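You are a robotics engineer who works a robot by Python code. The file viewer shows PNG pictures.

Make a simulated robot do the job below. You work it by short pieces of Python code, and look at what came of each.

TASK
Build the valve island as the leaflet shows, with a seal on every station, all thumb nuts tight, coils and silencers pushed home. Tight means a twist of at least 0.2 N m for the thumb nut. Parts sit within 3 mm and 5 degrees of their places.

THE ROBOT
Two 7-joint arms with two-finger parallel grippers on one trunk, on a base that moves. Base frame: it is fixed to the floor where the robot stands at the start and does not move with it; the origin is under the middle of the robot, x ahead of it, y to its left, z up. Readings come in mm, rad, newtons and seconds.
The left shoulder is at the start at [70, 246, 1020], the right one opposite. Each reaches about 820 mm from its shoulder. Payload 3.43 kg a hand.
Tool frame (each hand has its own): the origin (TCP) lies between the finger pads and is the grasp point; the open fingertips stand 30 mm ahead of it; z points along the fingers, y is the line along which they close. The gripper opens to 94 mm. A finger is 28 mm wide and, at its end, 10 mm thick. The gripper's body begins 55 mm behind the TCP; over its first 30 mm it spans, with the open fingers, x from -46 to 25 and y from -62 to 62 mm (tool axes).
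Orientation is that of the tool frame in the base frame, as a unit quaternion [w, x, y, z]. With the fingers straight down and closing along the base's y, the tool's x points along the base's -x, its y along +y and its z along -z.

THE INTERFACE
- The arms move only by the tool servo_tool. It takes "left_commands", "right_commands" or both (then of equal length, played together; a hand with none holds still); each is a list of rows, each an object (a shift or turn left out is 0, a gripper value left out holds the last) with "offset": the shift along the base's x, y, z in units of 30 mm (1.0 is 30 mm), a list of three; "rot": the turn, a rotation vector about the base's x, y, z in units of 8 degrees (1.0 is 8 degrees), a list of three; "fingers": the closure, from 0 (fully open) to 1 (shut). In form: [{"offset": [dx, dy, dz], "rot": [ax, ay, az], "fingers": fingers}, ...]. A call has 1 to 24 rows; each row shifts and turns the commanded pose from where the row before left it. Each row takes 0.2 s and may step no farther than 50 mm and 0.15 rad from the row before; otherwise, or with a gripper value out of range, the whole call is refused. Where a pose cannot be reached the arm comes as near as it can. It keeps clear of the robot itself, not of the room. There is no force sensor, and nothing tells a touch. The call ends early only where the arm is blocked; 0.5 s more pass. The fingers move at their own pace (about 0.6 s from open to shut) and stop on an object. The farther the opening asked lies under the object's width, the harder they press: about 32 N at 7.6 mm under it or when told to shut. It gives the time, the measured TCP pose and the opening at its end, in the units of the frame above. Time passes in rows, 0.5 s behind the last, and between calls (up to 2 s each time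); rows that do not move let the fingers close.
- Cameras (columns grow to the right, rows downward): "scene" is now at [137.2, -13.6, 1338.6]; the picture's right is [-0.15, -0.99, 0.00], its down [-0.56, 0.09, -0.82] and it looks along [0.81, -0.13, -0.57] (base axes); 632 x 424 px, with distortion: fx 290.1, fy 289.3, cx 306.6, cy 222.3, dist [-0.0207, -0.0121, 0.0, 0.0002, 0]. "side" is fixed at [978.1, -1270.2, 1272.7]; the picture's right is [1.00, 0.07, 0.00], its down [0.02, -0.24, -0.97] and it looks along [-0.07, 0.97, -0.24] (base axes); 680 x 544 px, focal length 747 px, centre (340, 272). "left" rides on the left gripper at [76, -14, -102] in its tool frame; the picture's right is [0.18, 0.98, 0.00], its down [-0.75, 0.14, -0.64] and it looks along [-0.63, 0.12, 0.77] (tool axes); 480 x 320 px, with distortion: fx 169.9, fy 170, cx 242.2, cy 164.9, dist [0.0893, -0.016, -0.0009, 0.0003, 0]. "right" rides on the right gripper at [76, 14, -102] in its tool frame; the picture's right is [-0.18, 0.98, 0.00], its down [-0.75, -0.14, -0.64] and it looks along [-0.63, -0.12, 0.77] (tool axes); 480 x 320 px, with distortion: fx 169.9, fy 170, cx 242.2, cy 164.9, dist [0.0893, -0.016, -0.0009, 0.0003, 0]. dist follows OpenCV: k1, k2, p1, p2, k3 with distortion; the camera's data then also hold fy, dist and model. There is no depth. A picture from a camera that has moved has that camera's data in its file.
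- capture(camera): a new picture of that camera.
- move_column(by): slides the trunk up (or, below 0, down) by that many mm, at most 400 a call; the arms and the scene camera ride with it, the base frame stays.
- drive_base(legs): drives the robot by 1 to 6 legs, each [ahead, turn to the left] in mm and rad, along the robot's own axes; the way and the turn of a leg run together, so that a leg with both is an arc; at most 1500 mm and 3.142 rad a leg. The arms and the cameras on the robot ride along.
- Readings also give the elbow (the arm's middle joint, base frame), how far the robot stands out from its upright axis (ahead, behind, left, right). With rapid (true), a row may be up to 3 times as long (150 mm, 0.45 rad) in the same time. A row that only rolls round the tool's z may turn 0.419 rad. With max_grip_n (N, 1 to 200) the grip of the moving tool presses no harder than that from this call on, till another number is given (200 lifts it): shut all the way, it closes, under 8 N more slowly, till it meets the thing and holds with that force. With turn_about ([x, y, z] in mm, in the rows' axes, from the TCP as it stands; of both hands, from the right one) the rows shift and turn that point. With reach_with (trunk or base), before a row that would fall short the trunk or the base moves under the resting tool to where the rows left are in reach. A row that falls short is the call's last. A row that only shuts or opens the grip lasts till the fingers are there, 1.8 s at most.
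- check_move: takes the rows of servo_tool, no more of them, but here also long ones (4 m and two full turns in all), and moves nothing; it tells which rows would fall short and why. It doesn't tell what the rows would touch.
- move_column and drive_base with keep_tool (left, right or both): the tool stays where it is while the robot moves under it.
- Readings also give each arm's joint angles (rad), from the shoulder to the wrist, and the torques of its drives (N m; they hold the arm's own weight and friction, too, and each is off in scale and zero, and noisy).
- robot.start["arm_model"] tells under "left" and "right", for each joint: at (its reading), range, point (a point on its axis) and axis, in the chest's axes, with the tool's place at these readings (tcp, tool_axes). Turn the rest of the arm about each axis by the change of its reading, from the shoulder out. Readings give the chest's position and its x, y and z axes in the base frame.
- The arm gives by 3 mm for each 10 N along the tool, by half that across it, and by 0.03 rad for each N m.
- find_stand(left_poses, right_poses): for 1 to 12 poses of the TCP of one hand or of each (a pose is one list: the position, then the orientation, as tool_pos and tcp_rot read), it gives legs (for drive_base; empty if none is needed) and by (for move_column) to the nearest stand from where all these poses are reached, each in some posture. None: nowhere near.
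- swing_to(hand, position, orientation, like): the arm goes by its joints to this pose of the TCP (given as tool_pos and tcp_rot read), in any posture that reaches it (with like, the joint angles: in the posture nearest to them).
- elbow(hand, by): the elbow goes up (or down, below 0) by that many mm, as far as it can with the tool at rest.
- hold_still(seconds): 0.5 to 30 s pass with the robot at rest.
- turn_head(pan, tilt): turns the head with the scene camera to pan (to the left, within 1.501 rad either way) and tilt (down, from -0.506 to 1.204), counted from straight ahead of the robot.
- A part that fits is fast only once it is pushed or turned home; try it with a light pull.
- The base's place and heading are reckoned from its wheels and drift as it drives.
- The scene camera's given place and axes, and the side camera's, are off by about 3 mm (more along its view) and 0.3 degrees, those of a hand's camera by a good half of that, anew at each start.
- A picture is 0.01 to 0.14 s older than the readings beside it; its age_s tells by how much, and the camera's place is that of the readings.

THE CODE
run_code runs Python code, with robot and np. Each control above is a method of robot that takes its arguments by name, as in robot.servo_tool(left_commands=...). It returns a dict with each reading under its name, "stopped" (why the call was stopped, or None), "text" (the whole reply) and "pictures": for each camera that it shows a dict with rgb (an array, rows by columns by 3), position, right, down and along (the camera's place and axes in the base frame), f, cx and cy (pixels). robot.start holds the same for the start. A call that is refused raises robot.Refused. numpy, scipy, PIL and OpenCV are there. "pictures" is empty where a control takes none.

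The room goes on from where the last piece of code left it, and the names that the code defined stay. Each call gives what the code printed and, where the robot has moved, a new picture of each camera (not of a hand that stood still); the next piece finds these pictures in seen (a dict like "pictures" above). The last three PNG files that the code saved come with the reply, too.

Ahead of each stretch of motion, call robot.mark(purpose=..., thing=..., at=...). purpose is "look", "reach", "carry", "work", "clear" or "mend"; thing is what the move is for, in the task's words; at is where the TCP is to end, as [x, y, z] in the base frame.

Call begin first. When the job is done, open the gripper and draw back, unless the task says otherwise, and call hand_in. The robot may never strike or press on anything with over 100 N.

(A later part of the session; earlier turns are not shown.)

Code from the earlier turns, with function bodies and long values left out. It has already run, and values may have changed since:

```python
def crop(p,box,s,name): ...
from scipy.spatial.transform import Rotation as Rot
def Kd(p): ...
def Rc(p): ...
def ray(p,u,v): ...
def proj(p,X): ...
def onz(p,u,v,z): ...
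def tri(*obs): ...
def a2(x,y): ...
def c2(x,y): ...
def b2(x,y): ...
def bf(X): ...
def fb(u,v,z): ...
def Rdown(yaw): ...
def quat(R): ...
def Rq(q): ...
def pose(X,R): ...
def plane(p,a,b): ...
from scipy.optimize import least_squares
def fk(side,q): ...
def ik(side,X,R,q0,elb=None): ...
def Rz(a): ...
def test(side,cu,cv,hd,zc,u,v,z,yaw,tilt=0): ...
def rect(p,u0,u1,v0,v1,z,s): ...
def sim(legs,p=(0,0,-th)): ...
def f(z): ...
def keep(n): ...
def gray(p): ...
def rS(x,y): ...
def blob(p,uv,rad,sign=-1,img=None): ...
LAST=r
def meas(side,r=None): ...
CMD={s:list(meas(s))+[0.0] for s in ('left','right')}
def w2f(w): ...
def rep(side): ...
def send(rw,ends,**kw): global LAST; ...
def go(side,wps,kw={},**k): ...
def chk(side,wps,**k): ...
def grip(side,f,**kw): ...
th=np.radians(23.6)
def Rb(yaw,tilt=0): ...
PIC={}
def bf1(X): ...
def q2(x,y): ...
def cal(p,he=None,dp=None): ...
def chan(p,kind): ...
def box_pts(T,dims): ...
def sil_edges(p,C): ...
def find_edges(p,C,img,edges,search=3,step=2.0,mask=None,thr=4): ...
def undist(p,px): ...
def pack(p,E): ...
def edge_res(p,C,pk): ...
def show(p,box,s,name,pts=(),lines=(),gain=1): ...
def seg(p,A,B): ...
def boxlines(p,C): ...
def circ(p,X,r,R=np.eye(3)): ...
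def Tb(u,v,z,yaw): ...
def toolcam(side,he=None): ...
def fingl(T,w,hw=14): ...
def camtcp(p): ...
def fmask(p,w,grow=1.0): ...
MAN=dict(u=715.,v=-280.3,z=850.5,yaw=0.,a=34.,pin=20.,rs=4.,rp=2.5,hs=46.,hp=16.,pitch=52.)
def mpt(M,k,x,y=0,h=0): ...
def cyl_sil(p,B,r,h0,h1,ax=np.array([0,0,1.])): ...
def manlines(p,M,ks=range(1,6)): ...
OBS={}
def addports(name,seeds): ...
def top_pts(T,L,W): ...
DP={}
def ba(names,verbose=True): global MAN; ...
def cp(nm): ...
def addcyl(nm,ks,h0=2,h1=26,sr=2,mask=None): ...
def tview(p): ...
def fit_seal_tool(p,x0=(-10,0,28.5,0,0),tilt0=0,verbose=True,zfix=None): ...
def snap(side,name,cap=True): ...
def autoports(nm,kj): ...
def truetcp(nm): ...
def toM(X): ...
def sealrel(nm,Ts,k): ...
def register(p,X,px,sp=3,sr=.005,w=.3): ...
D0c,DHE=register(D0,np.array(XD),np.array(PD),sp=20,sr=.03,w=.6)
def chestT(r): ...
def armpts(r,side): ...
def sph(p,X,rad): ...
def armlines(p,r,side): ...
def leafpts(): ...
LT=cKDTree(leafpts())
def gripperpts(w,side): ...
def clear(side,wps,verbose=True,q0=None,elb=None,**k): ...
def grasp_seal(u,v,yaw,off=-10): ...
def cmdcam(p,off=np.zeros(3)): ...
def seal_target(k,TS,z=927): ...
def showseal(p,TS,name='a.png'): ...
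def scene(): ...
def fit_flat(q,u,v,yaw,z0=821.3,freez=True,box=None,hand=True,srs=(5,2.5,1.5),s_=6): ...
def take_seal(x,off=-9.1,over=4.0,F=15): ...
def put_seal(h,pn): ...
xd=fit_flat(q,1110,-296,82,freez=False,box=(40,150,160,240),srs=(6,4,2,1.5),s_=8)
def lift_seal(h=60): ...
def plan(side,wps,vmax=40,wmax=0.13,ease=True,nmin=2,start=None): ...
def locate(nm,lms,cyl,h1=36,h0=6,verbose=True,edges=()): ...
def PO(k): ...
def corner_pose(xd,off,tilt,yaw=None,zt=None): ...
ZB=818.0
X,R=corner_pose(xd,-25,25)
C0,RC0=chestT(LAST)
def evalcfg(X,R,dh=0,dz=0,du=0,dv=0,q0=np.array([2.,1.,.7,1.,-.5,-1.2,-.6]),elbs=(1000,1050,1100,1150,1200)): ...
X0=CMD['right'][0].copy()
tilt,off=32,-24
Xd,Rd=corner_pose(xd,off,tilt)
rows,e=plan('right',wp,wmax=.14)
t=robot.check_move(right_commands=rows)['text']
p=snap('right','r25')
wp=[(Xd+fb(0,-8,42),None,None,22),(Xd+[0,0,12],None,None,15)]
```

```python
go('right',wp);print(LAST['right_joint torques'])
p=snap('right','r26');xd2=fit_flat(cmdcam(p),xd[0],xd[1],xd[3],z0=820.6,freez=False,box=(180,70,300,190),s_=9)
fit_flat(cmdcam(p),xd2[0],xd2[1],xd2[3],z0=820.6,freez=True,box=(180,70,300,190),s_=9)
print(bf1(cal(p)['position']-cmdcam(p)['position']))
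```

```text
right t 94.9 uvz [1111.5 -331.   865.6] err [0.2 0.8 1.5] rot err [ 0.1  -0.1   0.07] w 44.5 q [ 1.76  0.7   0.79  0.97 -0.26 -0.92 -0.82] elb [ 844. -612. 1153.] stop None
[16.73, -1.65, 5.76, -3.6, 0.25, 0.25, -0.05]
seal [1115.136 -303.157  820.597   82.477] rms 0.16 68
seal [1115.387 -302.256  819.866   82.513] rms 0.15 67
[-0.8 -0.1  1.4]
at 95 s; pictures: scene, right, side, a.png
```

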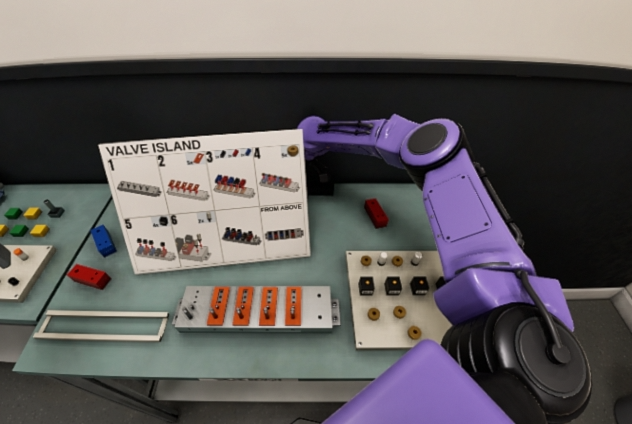

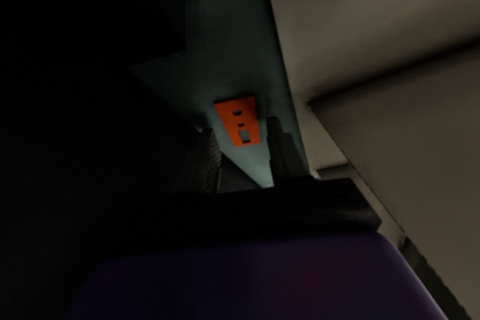

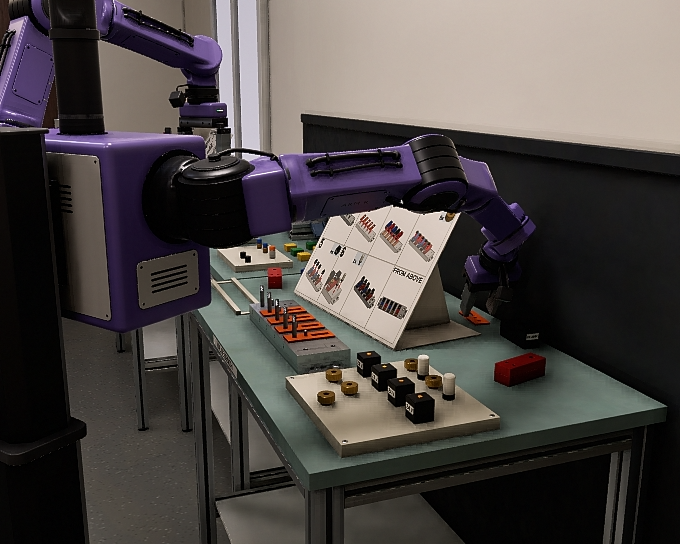

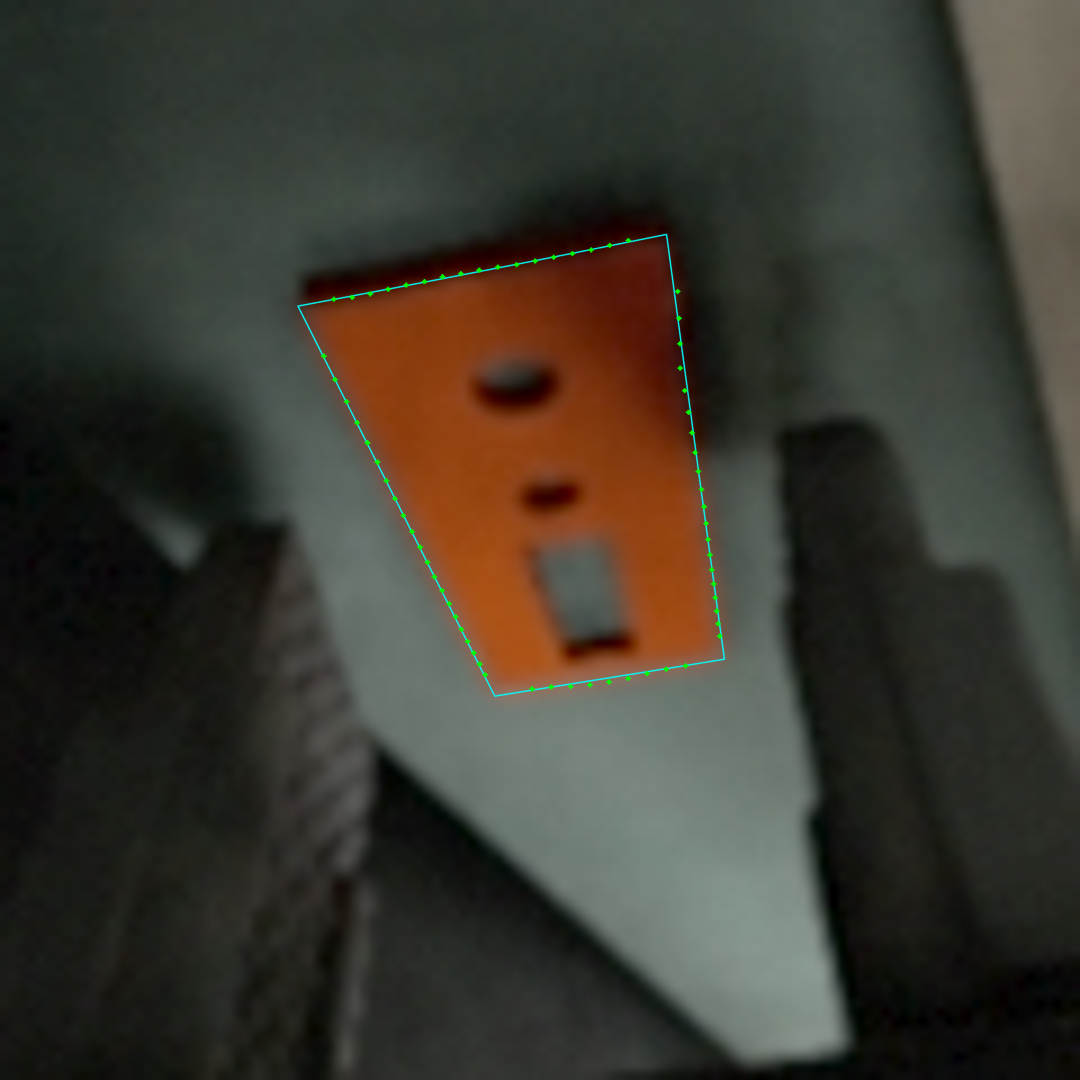

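```python
xd=np.array([1115.2,-302.7,820.3,82.5])
Xd,Rd=corner_pose(xd,-15,tilt,zt=820.3-2.7-3.0)
wp=[(Xd+[0,0,7],Rd,w2f(38)),(Xd,None,None)]
clear('right',wp,vmax=6)
rows,e=plan('right',wp,vmax=6);rows+=[dict(offset=[0,0,0]),dict(fingers=1.0)];e[2]=1.0
send({'right':rows},{'right':e},max_grip_n=9);print(LAST['right_joint torques'])
p=snap('right','r27');xd2=fit_flat(cmdcam(p),xd[0],xd[1],xd[3],z0=817.5,freez=True,box=(180,70,300,190),s_=9)
```

```text
n 5 grip/wrist/forearm-leaflet, wall: [39. 38. 23. 14.] at [4 0 2 2] ik err 0.0 q [ 1.7   0.65  0.81  0.9  -0.25 -0.91 -0.84] elb [ 844. -598. 1139.]
right t 97.3 uvz [1113.2 -322.7  853.1] err [ 0.6 -0.3  4.4] rot err [ 0.25  0.1  -0.09] w 31.7 q [ 1.71  0.65  0.81  0.9  -0.24 -0.92 -0.84] elb [ 841. -598. 1140.] stop None
[14.69, -0.37, 4.37, -3.23, -0.01, 0.32, -0.08]
seal [1115.006 -301.94   817.579   83.087] rms 0.17 47
at 97 s; pictures: scene, right, side, a.png
```

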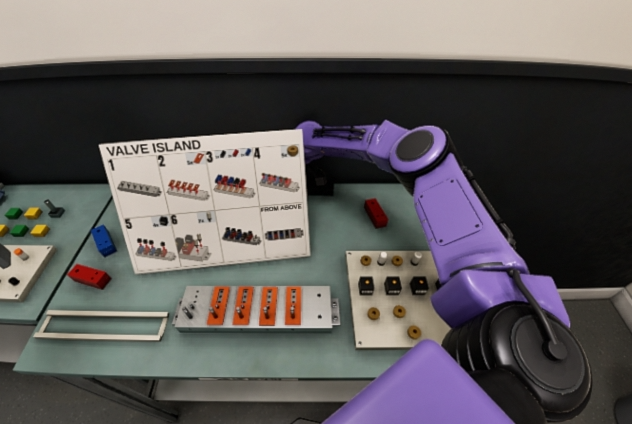

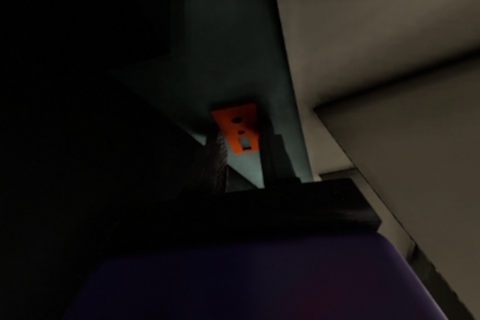

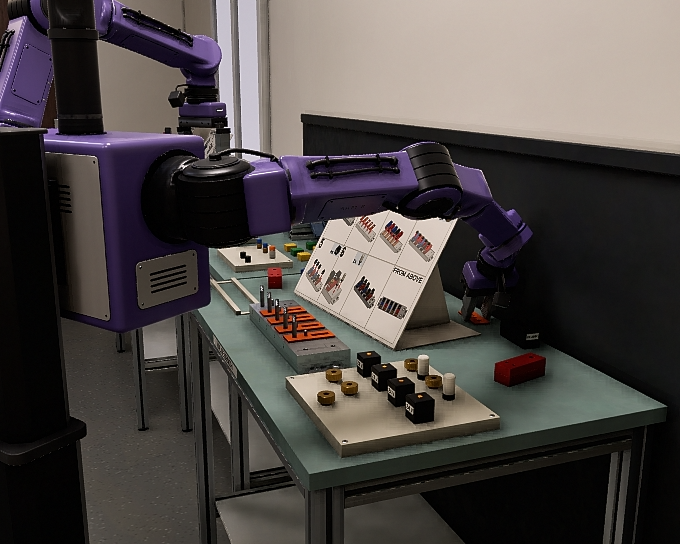

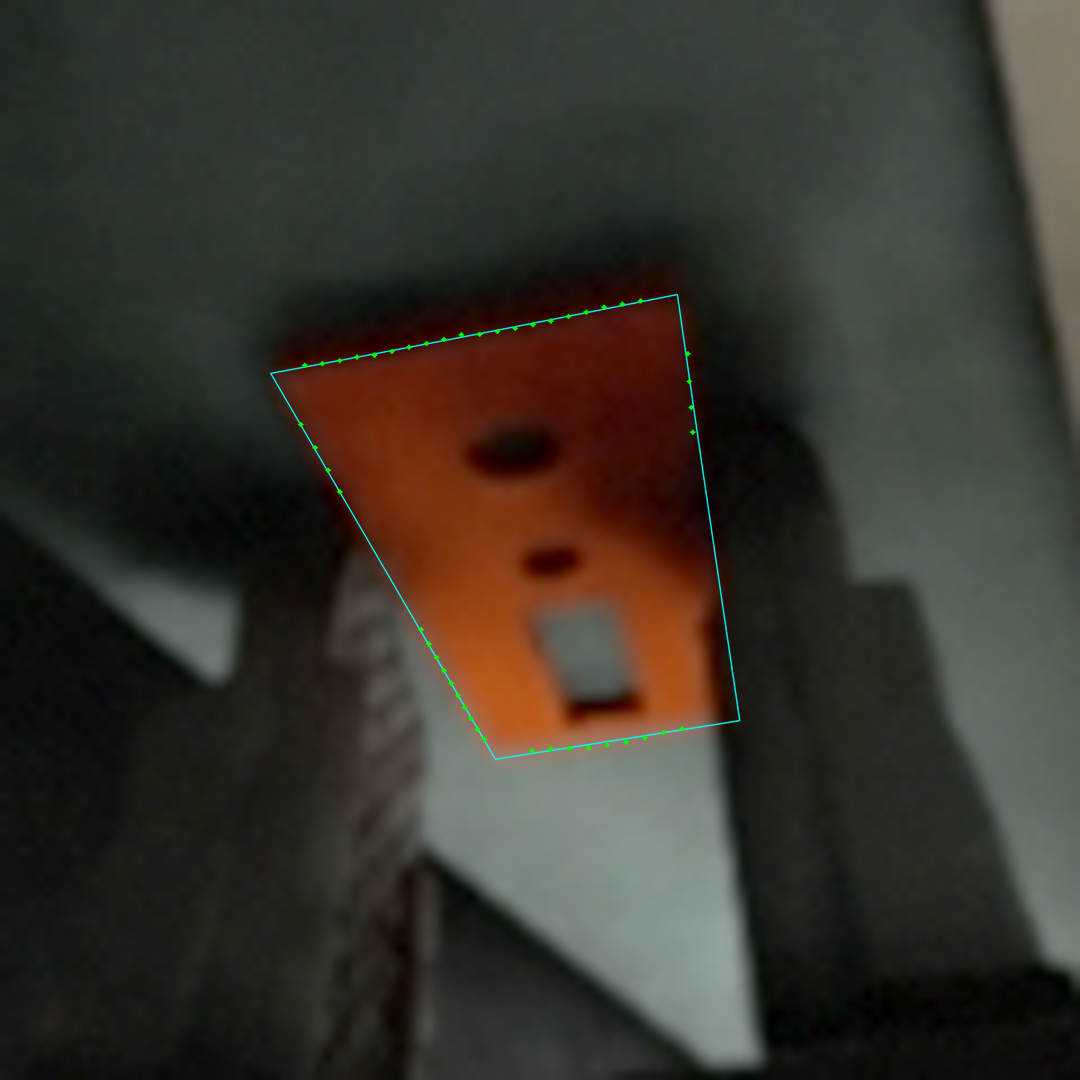

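```python
Xw,Rw=Tb(*xd2);Xc_,Rc__=p['cmd'];TS=(Rc__.T@(Xw-Xc_),Rc__.T@Rw);print(TS)
X0=CMD['right'][0].copy()
wp=[(X0+[0,0,10],None,None,3.5),(X0+fb(-2,-14,28),None,None,8),(X0+fb(-4,-34,52),None,None,11)]
clear('right',wp)
robot.mark(purpose='carry',thing='seal',at=fb(715,-176.6,882).tolist())
go('right',wp)
p=snap('right','r28');showseal(p,TS)
crop(seen['side'],(440,260,560,360),9,'b.png')
```

```text
(array([-0.917,  0.291, 37.309]), array([[-0.848,  0.009, -0.53 ],
       [ 0.01 ,  1.   ,  0.   ],
       [ 0.53 , -0.005, -0.848]]))
n 11 grip/wrist/forearm-leaflet, wall: [42. 32. 22. 14.] at [0 8 3 0] ik err 0.0 q [ 1.88  0.78  0.75  1.07 -0.29 -0.96 -0.77] elb [ 836. -638. 1174.]
right t 100.4 uvz [1108.7 -357.2  902.9] err [ 0.1 -0.9  2.2] rot err [ 0.16  0.03 -0.2 ] w 31.6 q [ 1.89  0.78  0.74  1.08 -0.28 -0.96 -0.78] elb [ 835. -638. 1178.] stop None
at 100 s; pictures: scene, right, side, a.png, b.png
```

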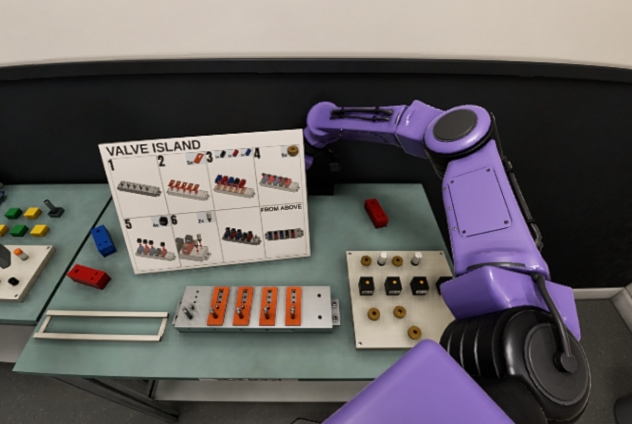

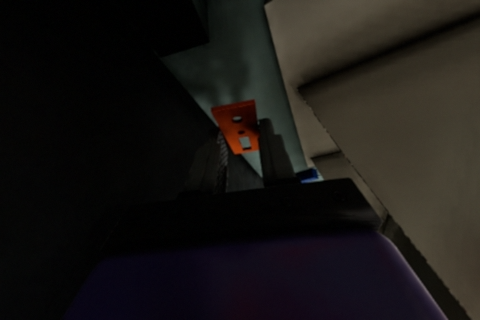

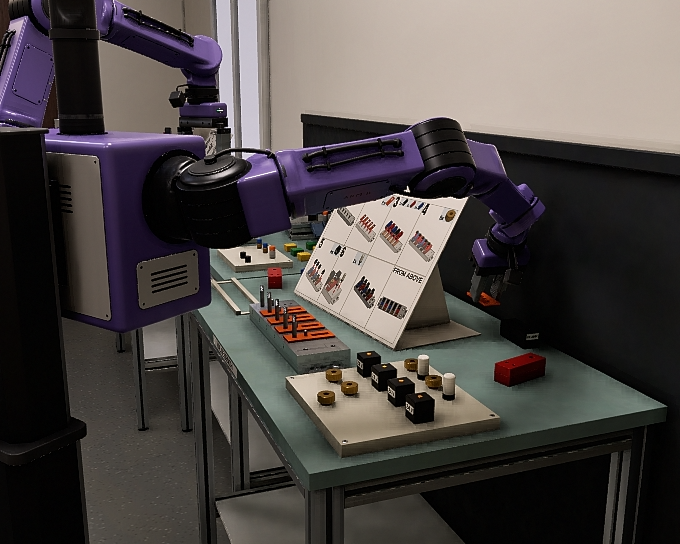

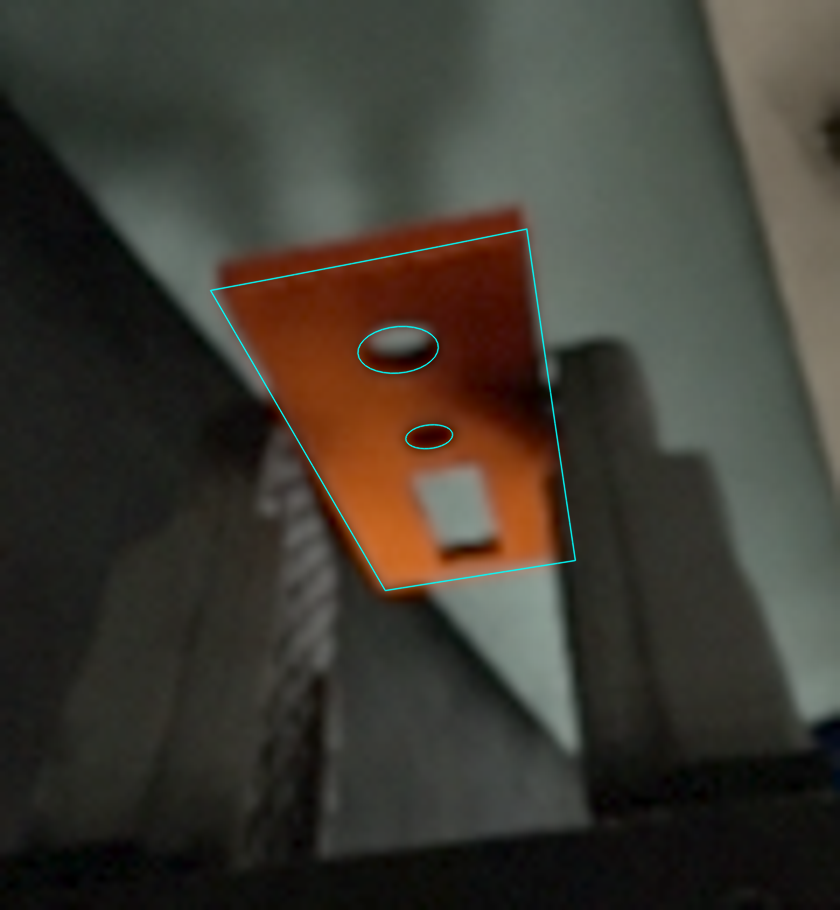

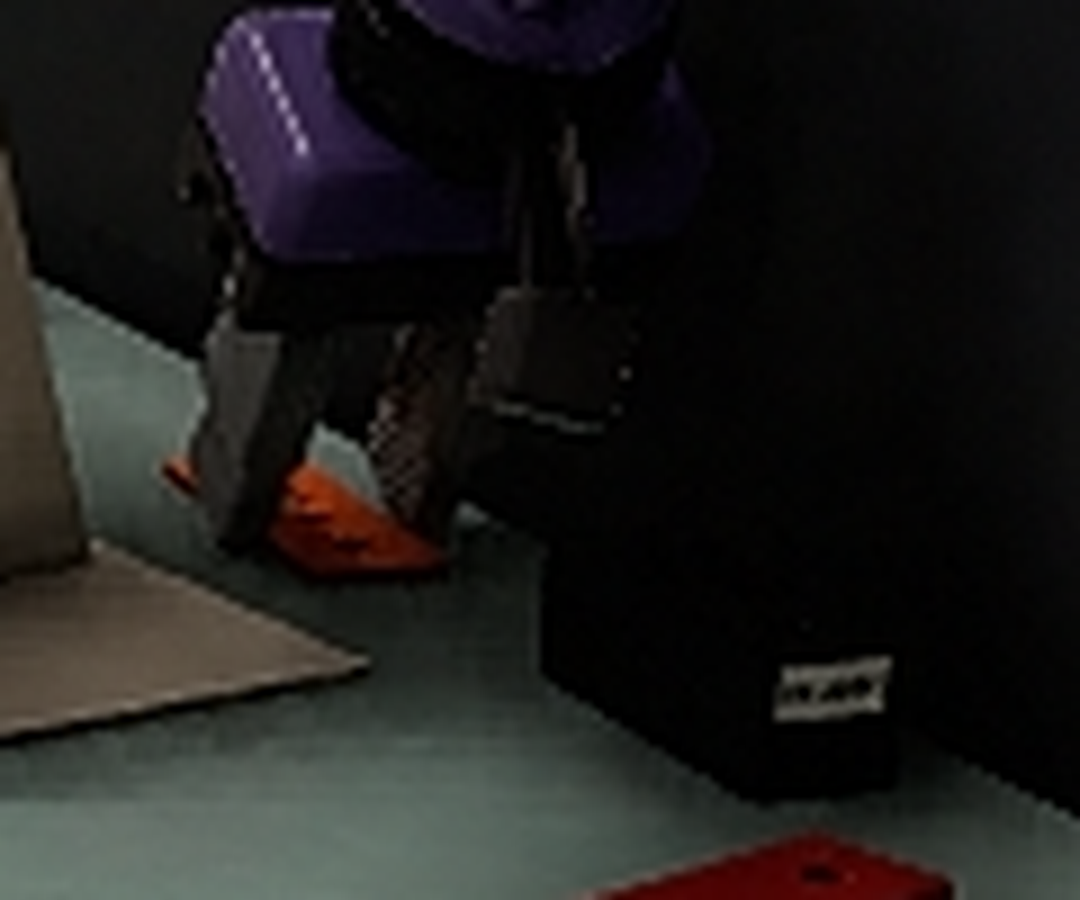

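```python
HELD={'right':None,'left':None}
_gp=gripperpts
def gripperpts(w,side):
    G=_gp(w,side)
    return G if HELD[side] is None else np.vstack([G,HELD[side]])
def heldbox(T,L,W,z0,z1): 
    g=np.array(np.meshgrid(np.linspace(-L/2,L/2,12),np.linspace(-W/2,W/2,5),np.linspace(z0,z1,3))).reshape(3,-1).T;return g@T[1].T+T[0]
HELD['right']=heldbox(TS,84,32,-3,0)
RT=Tb(0,0,0,MAN['yaw'])[1]@TS[1].T
T1=mpt(MAN,1,0,0,49.5)-RT@(TS[0]+TS[1]@[-26,0,0])-fb(.4,.2,.5);print(bf1(T1))
X0=CMD['right'][0].copy()
wp=[(fb(1098,-450,905),None,None,20),(fb(1030,-525,925),Rb(72,-32),None),(fb(930,-505,950),Rb(58,-32),None),(fb(840,-400,955),Rb(36,-32),None),(T1+fb(15,-50,14),Rb(6,-32),None),(T1,RT,None,22)]
clear('right',wp,wmax=.1,vmax=32)
rows,e=plan('right',wp,wmax=.1,vmax=32);print(robot.check_move(right_commands=rows[:24])['text'])
```

```text
[ 719.3 -177.   929. ]
n 26 grip/wrist/forearm-leaflet, wall: [ 9. 39. 46. 18.] at [13  0  0  0] ik err 2.6 q [ 2.11 -0.02  1.04  1.8  -1.08 -1.59  2.8 ] elb [ 746. -434. 1263.]
every row is in reach
at 100 s; pictures: scene, side
```

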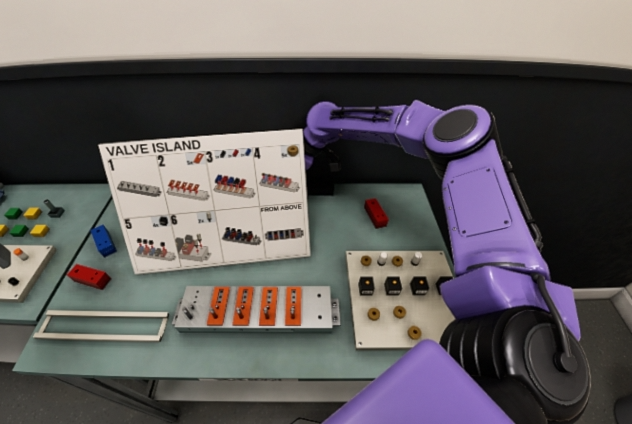

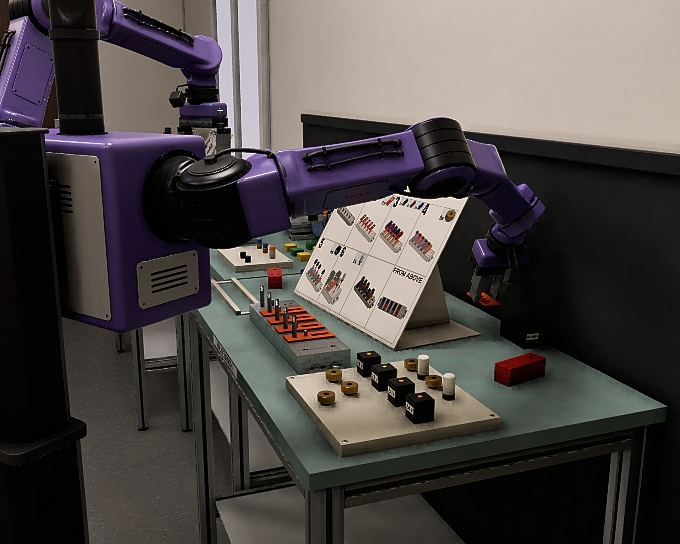

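```python
wp=[(fb(1098,-450,905),None,None,24),(fb(1030,-525,930),Rb(66,-32),None),(fb(915,-505,975),Rb(40,-32),None),(fb(830,-410,980),Rb(20,-32),None),(T1+fb(15,-50,16),Rb(3,-32),None),(T1,RT,None,26)]
clear('right',wp,wmax=.12,vmax=36);clear('right',wp+[(T1-[0,0,47],None,None)],wmax=.12,vmax=36)
rows,e=plan('right',wp,wmax=.12,vmax=36);print(len(rows),robot.check_move(right_commands=rows[:24])['text'])
```

```text
n 24 grip/wrist/forearm-leaflet, wall: [31. 41. 47. 18.] at [12  0  0  0] ik err 12.1 q [ 2.13 -0.03  1.02  1.8  -1.07 -1.57  2.79] elb [ 742. -433. 1267.]
n 25 grip/wrist/forearm-leaflet, wall: [31. 41. 48. 18.] at [11  0  0  0] ik err 12.1 q [ 2.03 -0.08  0.96  1.77 -1.18 -1.51  2.83] elb [ 744. -417. 1241.]
24 right hand would fall short: row 13, 14, 15, 16 (row 13: joint 4 at its end (1 is at the shoulder); short by 11.0 mm and 0.035 rad; another posture of the arm reaches the last pose; with reach_with the robot looks for a place from which the rows are in reach)
at 100 s; pictures: scene, side
```

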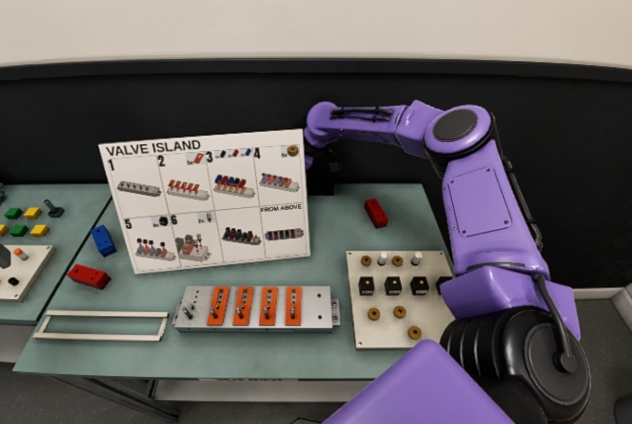

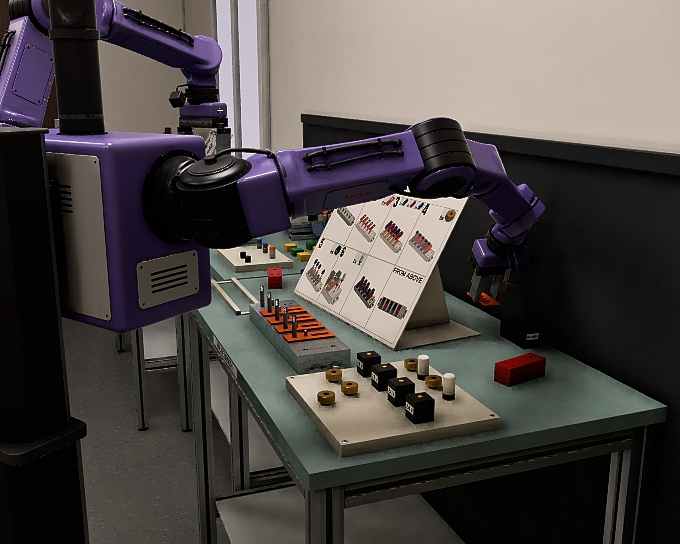

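```python
wp=[(fb(1098,-450,905),None,None,24),(fb(1030,-525,935),Rb(68,-28),None),(fb(920,-505,980),Rb(42,-17),None),(fb(835,-405,985),Rb(22,-16),None),(T1+fb(18,-55,20),Rb(4,-29),None),(T1,RT,None,26)]
clear('right',wp,wmax=.12,vmax=37)
rows,e=plan('right',wp,wmax=.12,vmax=37);t=robot.check_move(right_commands=rows[:24])['text'];print(len(rows),t)
if 'every row' in t and len(rows)<=24:
    go('right',wp,wmax=.12,vmax=37)
    p=snap('right','r29');showseal(p,TS)
    q=cal(p);show(q,(60,20,340,200),5,'b.png',lines=manlines(q,MAN),gain=1.4)
```

```text
n 24 grip/wrist/forearm-leaflet, wall: [31. 40. 47. 18.] at [12  0  0  0] ik err 0.0 q [ 2.19 -0.07  0.98  1.8  -1.04 -1.49  2.75] elb [ 728. -430. 1281.]
24 every row is in reach
right t 105.7 uvz [ 718.8 -176.2  932.2] err [-0.5  0.8  3.2] rot err [-0.13 -0.27  0.18] w 31.4 q [ 2.24 -0.1   0.95  1.8  -1.01 -1.43  2.72] elb [ 716. -428. 1292.] stop None
at 106 s; pictures: scene, right, side, a.png, b.png
```

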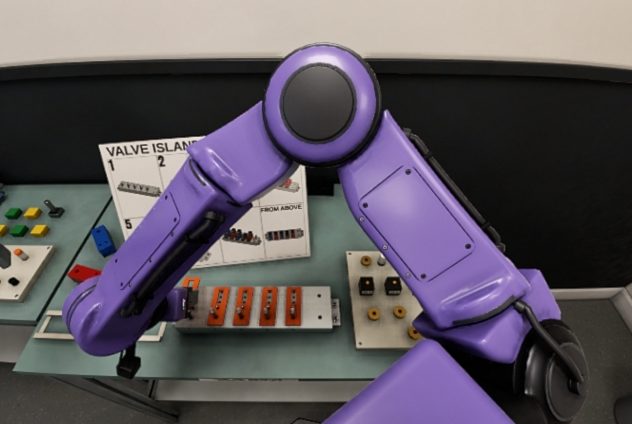

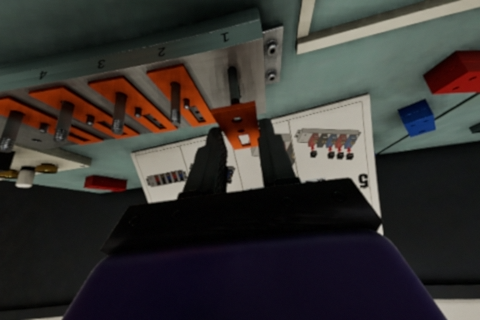

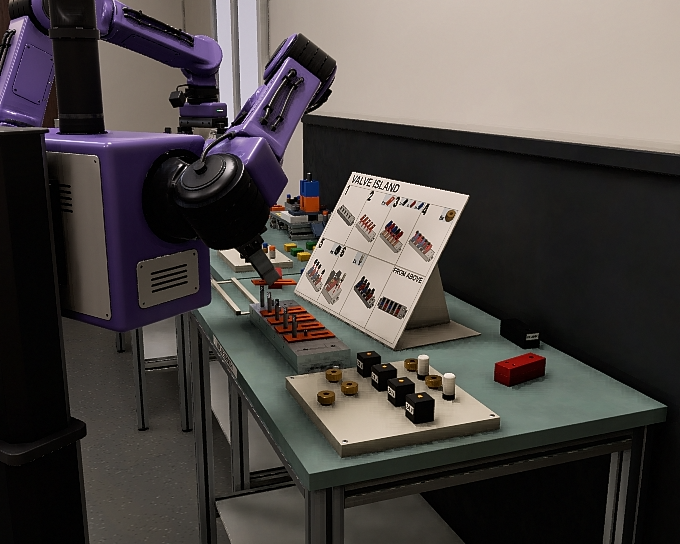

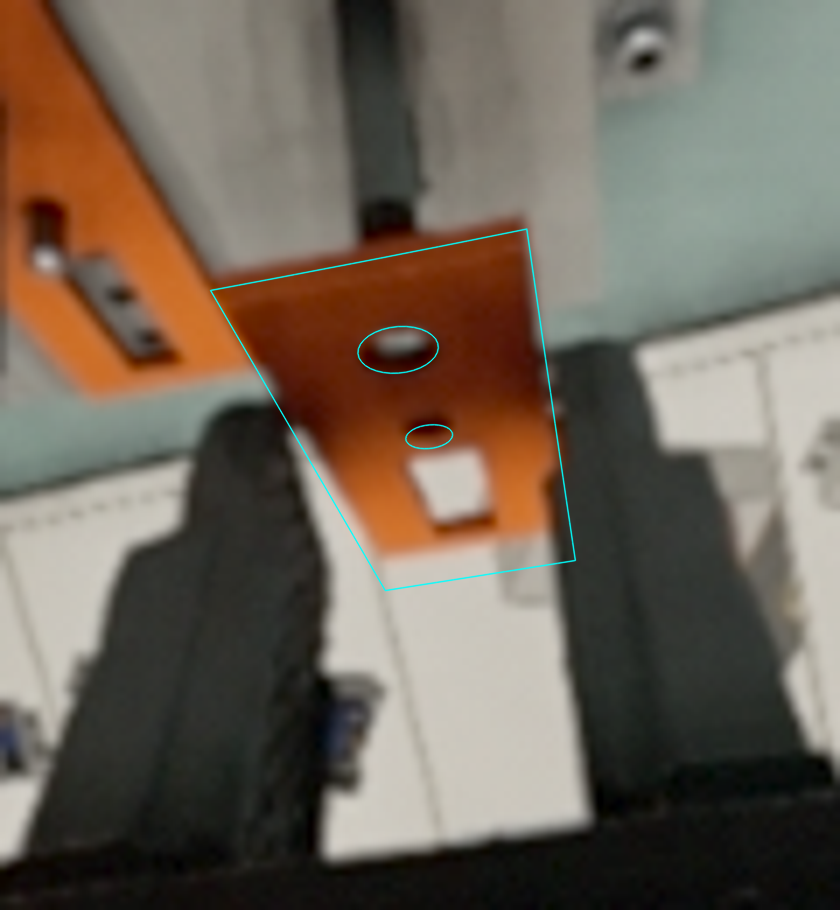

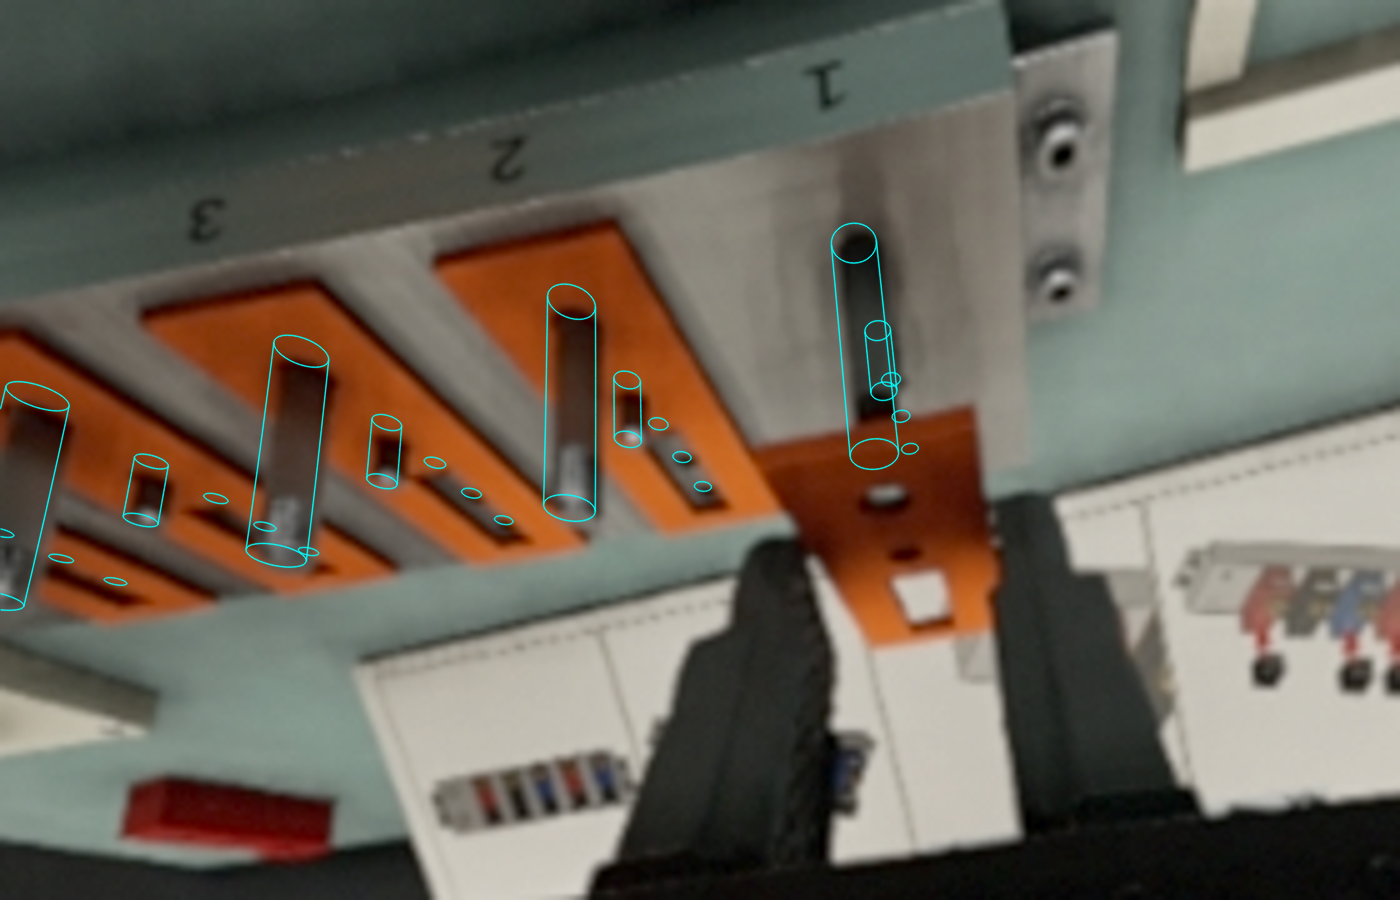

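```python
PIV=np.array([14,0,30.3])
def pivot(TS,x):
    Rr=Rot.from_euler('y',np.radians(x[0])).as_matrix()
    return PIV+Rr@(TS[0]-PIV)+TS[1]@np.array([x[1],x[2],x[3]]),Rr@TS[1]
def fit_piv(p,TS,x0,t=3.0,name='a.png'):
    T=tview(p);x=np.array(x0,float);m=fmask(p,p['w'],0)
    for sr in (3,1.5):
        C=box_pts(pivot(TS,x),(84,32,-t,0));E=find_edges(T,C,chan(p,'orange'),sil_edges(T,C),sr,mask=m,step=1.2);pk=pack(T,E)
        s=least_squares(lambda x:np.r_[edge_res(T,box_pts(pivot(TS,x),(84,32,-t,0)),pk),x[1]*.5,x[2]*2,x[3]*1],x,loss='soft_l1',f_scale=.3);x=s.x
    print('pivot fit',x,np.std(s.fun).round(2),len(E));C=box_pts(pivot(TS,x),(84,32,-t,0));X,R=pivot(TS,x)
    show(T,(195,85,285,165),11,name,[e[2] for e in E],boxlines(T,C)+[circ(T,X+R@np.array([-26,0,zz]),4.5,R) for zz in (0,-t)],1.6);return x
xa_=fit_piv(PIC['r28'],TS,[0,0,0,0],name='c.png')
for s_ in (7,-7): print(s_,proj(tview(p),pivot(TS,[s_,0,0,0])[0]+pivot(TS,[s_,0,0,0])[1]@[42,0,0]))
xb_=fit_piv(p,TS,[7,0,0,0])
crop(seen['side'],(235,255,315,325),14,'b.png')
```

```text
pivot fit [-0.334  0.714 -0.321 -0.371] 0.26 90
7 [[247.282 146.089]]
-7 [[248.57  157.236]]
pivot fit [ 3.885  3.001 -0.318 -2.67 ] 0.43 83
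at 106 s; pictures: c.png, a.png, b.png
```

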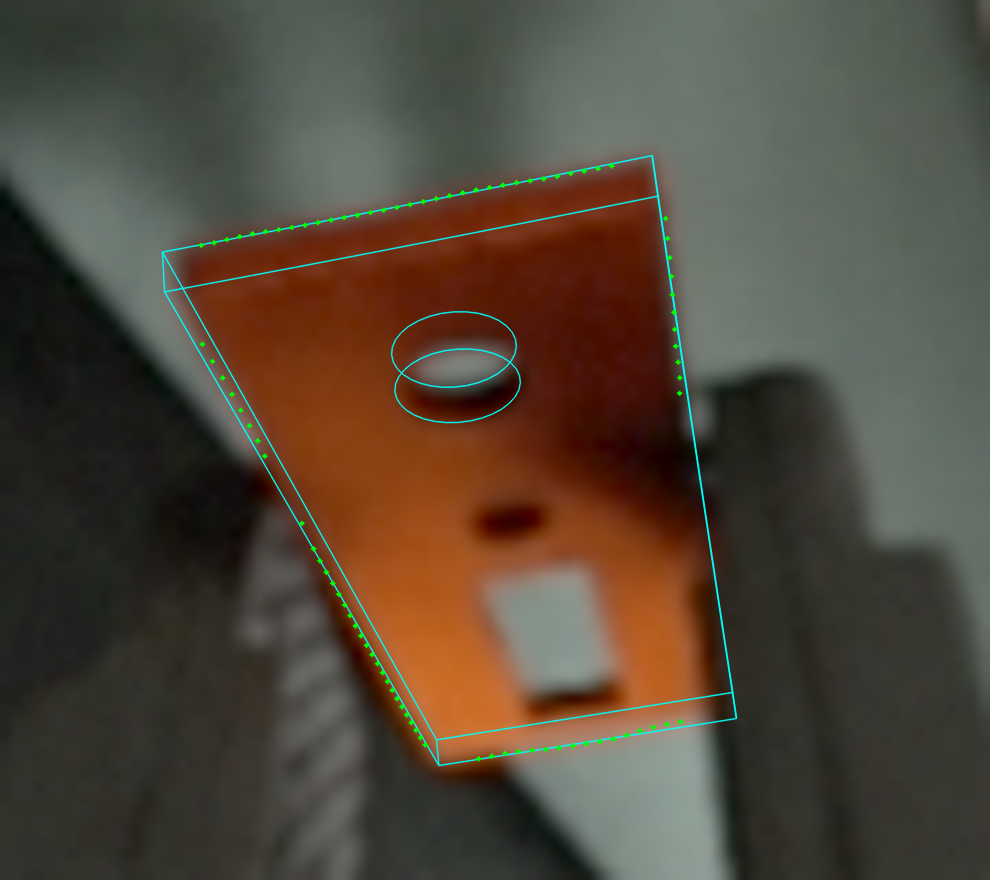

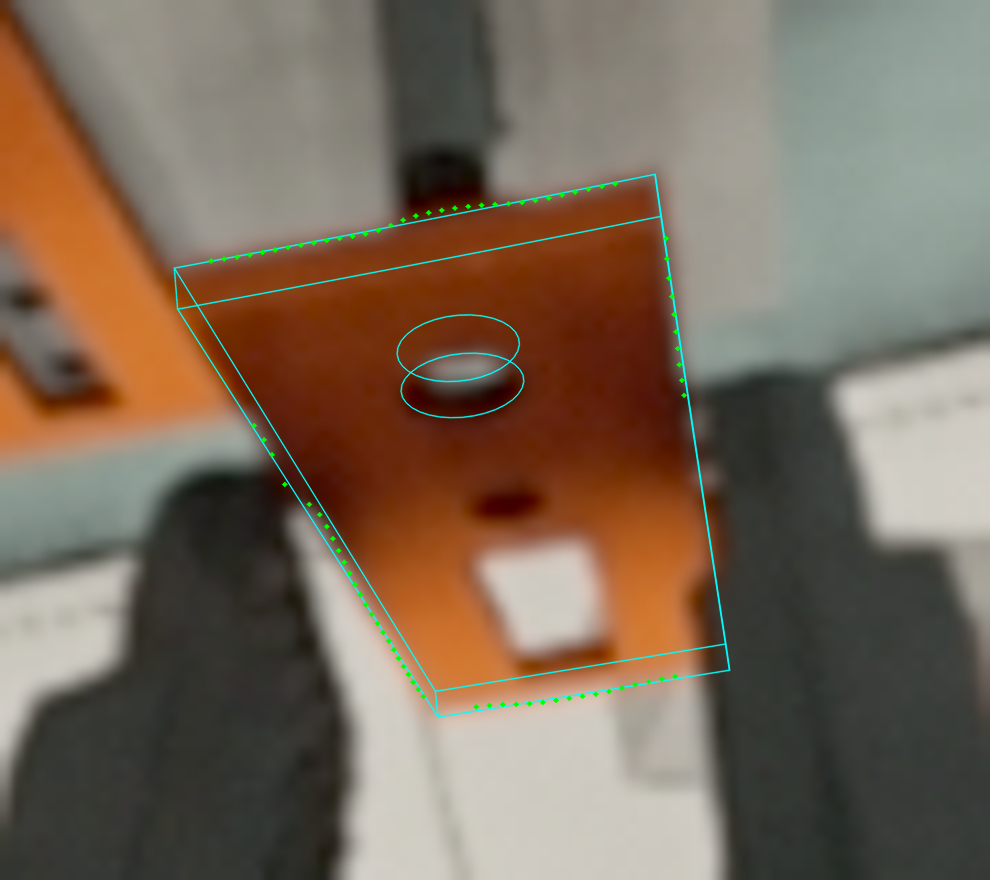

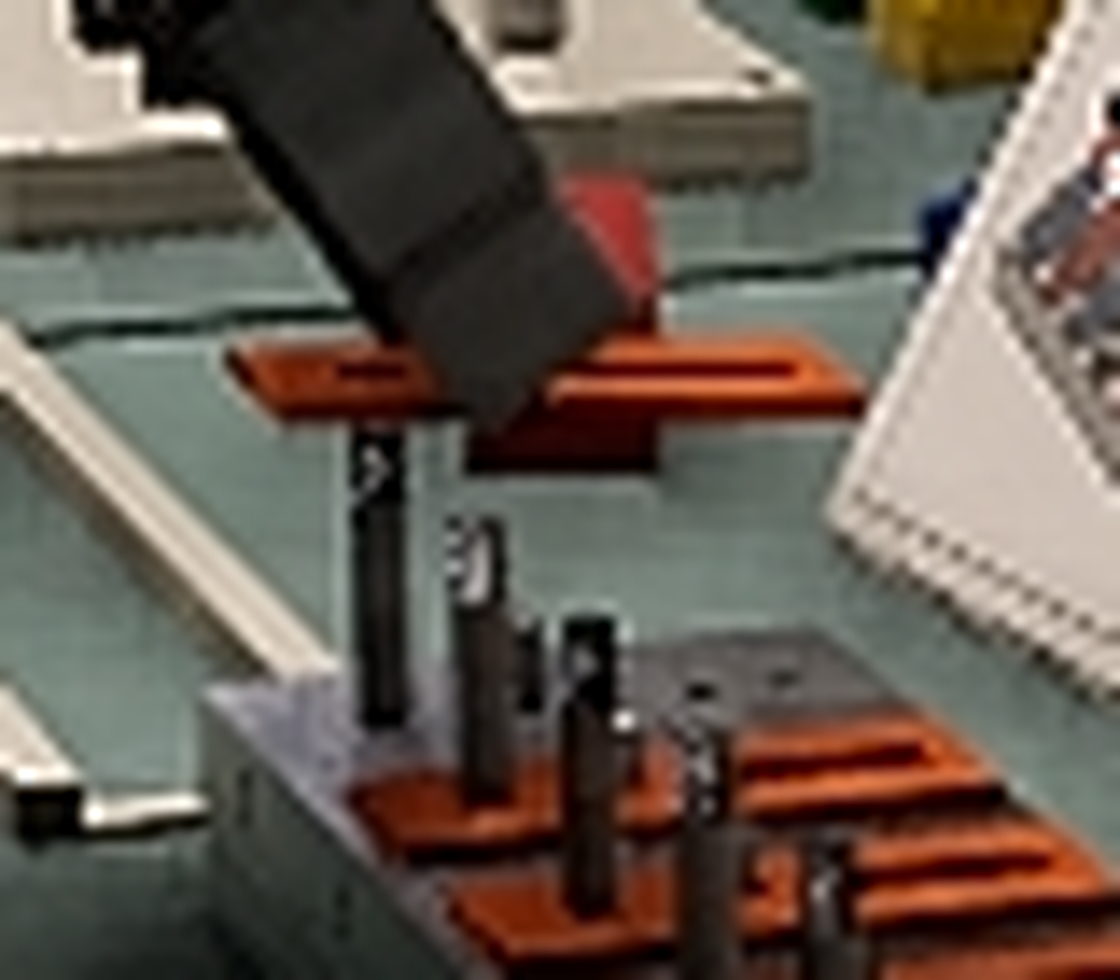

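```python
def locate2(nm,cyl,lines,h1=36,h0=6,lms=()):
    """lines: list of (A,B,channel,sign) straight edges in manifold coordinates"""
    p=PIC[nm];DP[nm]=np.zeros(6);m=fmask(p,p['w'])
    for it in range(3):
        q=cp(nm);OBS[nm]=dict(ports=[],cyl=[]);sr=3 if it==0 else 1.5
        pts=addcyl(nm,cyl,h0=h0,h1=h1,sr=sr,mask=m);o=OBS[nm];LL=[]
        for A,B,Cn,ch in lines:
            C=np.array([mpt(MAN,3,*A),mpt(MAN,3,*B),mpt(MAN,3,*Cn)]);E=find_edges(q,C,chan(p,ch),[(0,1)],sr,mask=m,thr=4)
            if len(E)>3: LL.append((C,pack(q,E)));pts+=[e[2] for e in E]
        LX=[];LP=[]
        for k,x,y,rr in lms:
            X=mpt(MAN,k,x,y);c=circ(q,X,rr);b=blob(q,proj(q,X)[0],max(2.5,np.ptp(c,axis=0).max()/2+1.8))
            if b is not None and b[1]<-15: LX.append(X);LP.append(b[0])
        def f(d):
            q=cal(p,dp=d);res=[d[:3]/.8,d[3:]/.0012]
            if LX: res.append((proj(q,LX)-np.array(LP)).ravel()/.15)
            for k,pk in o['cyl']: res.append(edge_res(q,cyl_sil(q,mpt(MAN,k,0),MAN['rs'],0,40),pk)/.5)
            for C,pk in LL: res.append(edge_res(q,C,pk)/.8)
            return np.concatenate(res)
        s=least_squares(f,DP[nm],loss='soft_l1',f_scale=1.5,x_scale='jac');DP[nm]=s.x
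    print(nm,'dp',s.x[:3],np.degrees(s.x[3:]),'rms',np.std(s.fun).round(2),'true-cmd',bf1(truetcp(nm)[0]-p['cmd'][0]))
    return pts+LP
# the manifold's top edges, from well-located earlier views
for nm in ('r6','r7','r11','r15','r19','r23'):
    q=cp(nm);o=[]
    for A,B,Cn in [((-20,125),(-20,-175),(30,0)),((71,125),(71,-175),(30,0)),((-15,131),(66,131),(30,0)),((-15,-181),(66,-181),(30,0))]:
        C=np.array([mpt(MAN,3,*A),mpt(MAN,3,*B),mpt(MAN,3,*Cn)]);E=find_edges(q,C,chan(q,'orange'),[(0,1)],2,mask=fmask(q,q['w']),thr=2)
        Z=np.array([toM(onz(q,*e[2],MAN['z'])) for e in E]).reshape(-1,3)
        o.append((np.median(Z[:,0 if A[0]==B[0] else 1]).round(2) if len(E) else None,len(E)))
    print(nm,o)
```

```text
r6 [(np.float64(-20.17), 157), (np.float64(72.07), 50), (np.float64(131.94), 13), (np.float64(-181.96), 35)]
r7 [(np.float64(-20.15), 166), (np.float64(71.82), 57), (np.float64(132.03), 37), (np.float64(-181.84), 38)]
r11 [(np.float64(-20.1), 148), (np.float64(71.87), 71), (np.float64(131.96), 10), (np.float64(-180.37), 4)]
r15 [(np.float64(-20.11), 144), (np.float64(72.09), 48), (np.float64(131.99), 11), (np.float64(-180.39), 4)]
r19 [(np.float64(-20.05), 174), (np.float64(71.66), 59), (np.float64(131.63), 43), (np.float64(-181.95), 33)]
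r23 [(np.float64(-20.03), 164), (np.float64(71.46), 71), (None, 0), (np.float64(-182.53), 4)]
at 106 s; pictures: none, as the robot has not moved
```

```python
pp=locate2('r29',(1,2,3,4),[((-19.9,125,0),(-19.9,-60,0),(30,0,0),'orange')],h1=30)
T=tview(p);m=fmask(p,p['w'],0)
x0=np.array([5.5,xa_[1],xa_[2],xa_[3]]);C=box_pts(pivot(TS,x0),(84,32,-3,0));E=find_edges(T,C,chan(p,'orange'),sil_edges(T,C),2,mask=m,step=1.2);pk=pack(T,E)
s=least_squares(lambda a:edge_res(T,box_pts(pivot(TS,np.r_[a,x0[1:]]),(84,32,-3,0)),pk),[5.5],loss='soft_l1',f_scale=.3);print(s.x,np.std(s.fun))
TS2=pivot(TS,[s.x[0],0,0,0]);h,pn=sealrel('r29',TS2,1)
q=cp('r29');show(q,(60,20,340,200),5,'b.png',pp,lines=manlines(q,MAN),gain=1.4);showseal(p,TS2)
Dn=dict(D0c);Dn['rgb']=seen['side']['rgb'];X,R=truetcp('r29');Tw=(X+R@TS2[0],R@TS2[1])
show(Dn,(240,265,310,315),18,'c.png',lines=manlines(Dn,MAN,(1,2))+boxlines(Dn,box_pts(Tw,(84,32,-3,0)))+[circ(Dn,Tw[0]+Tw[1]@[-26,0,0],4.5,Tw[1])]+boxlines(Dn,box_pts((mpt(MAN,2,26),Tb(0,0,0,0)[1]),(84,32,0,3))),gain=1.3)
```

```text
r29 dp [-1.187 -0.916  0.197] [ 0.013 -0.073  0.019] rms 0.64 true-cmd [-1.1  0.1  1.2]
[4.529] 0.8215151419601158
hole [-1.216 -0.172 50.977] pin [-1.275 -0.172 49.444] yaw 0.0 tilt [-4.39 -0.18]
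at 106 s; pictures: b.png, a.png, c.png
```

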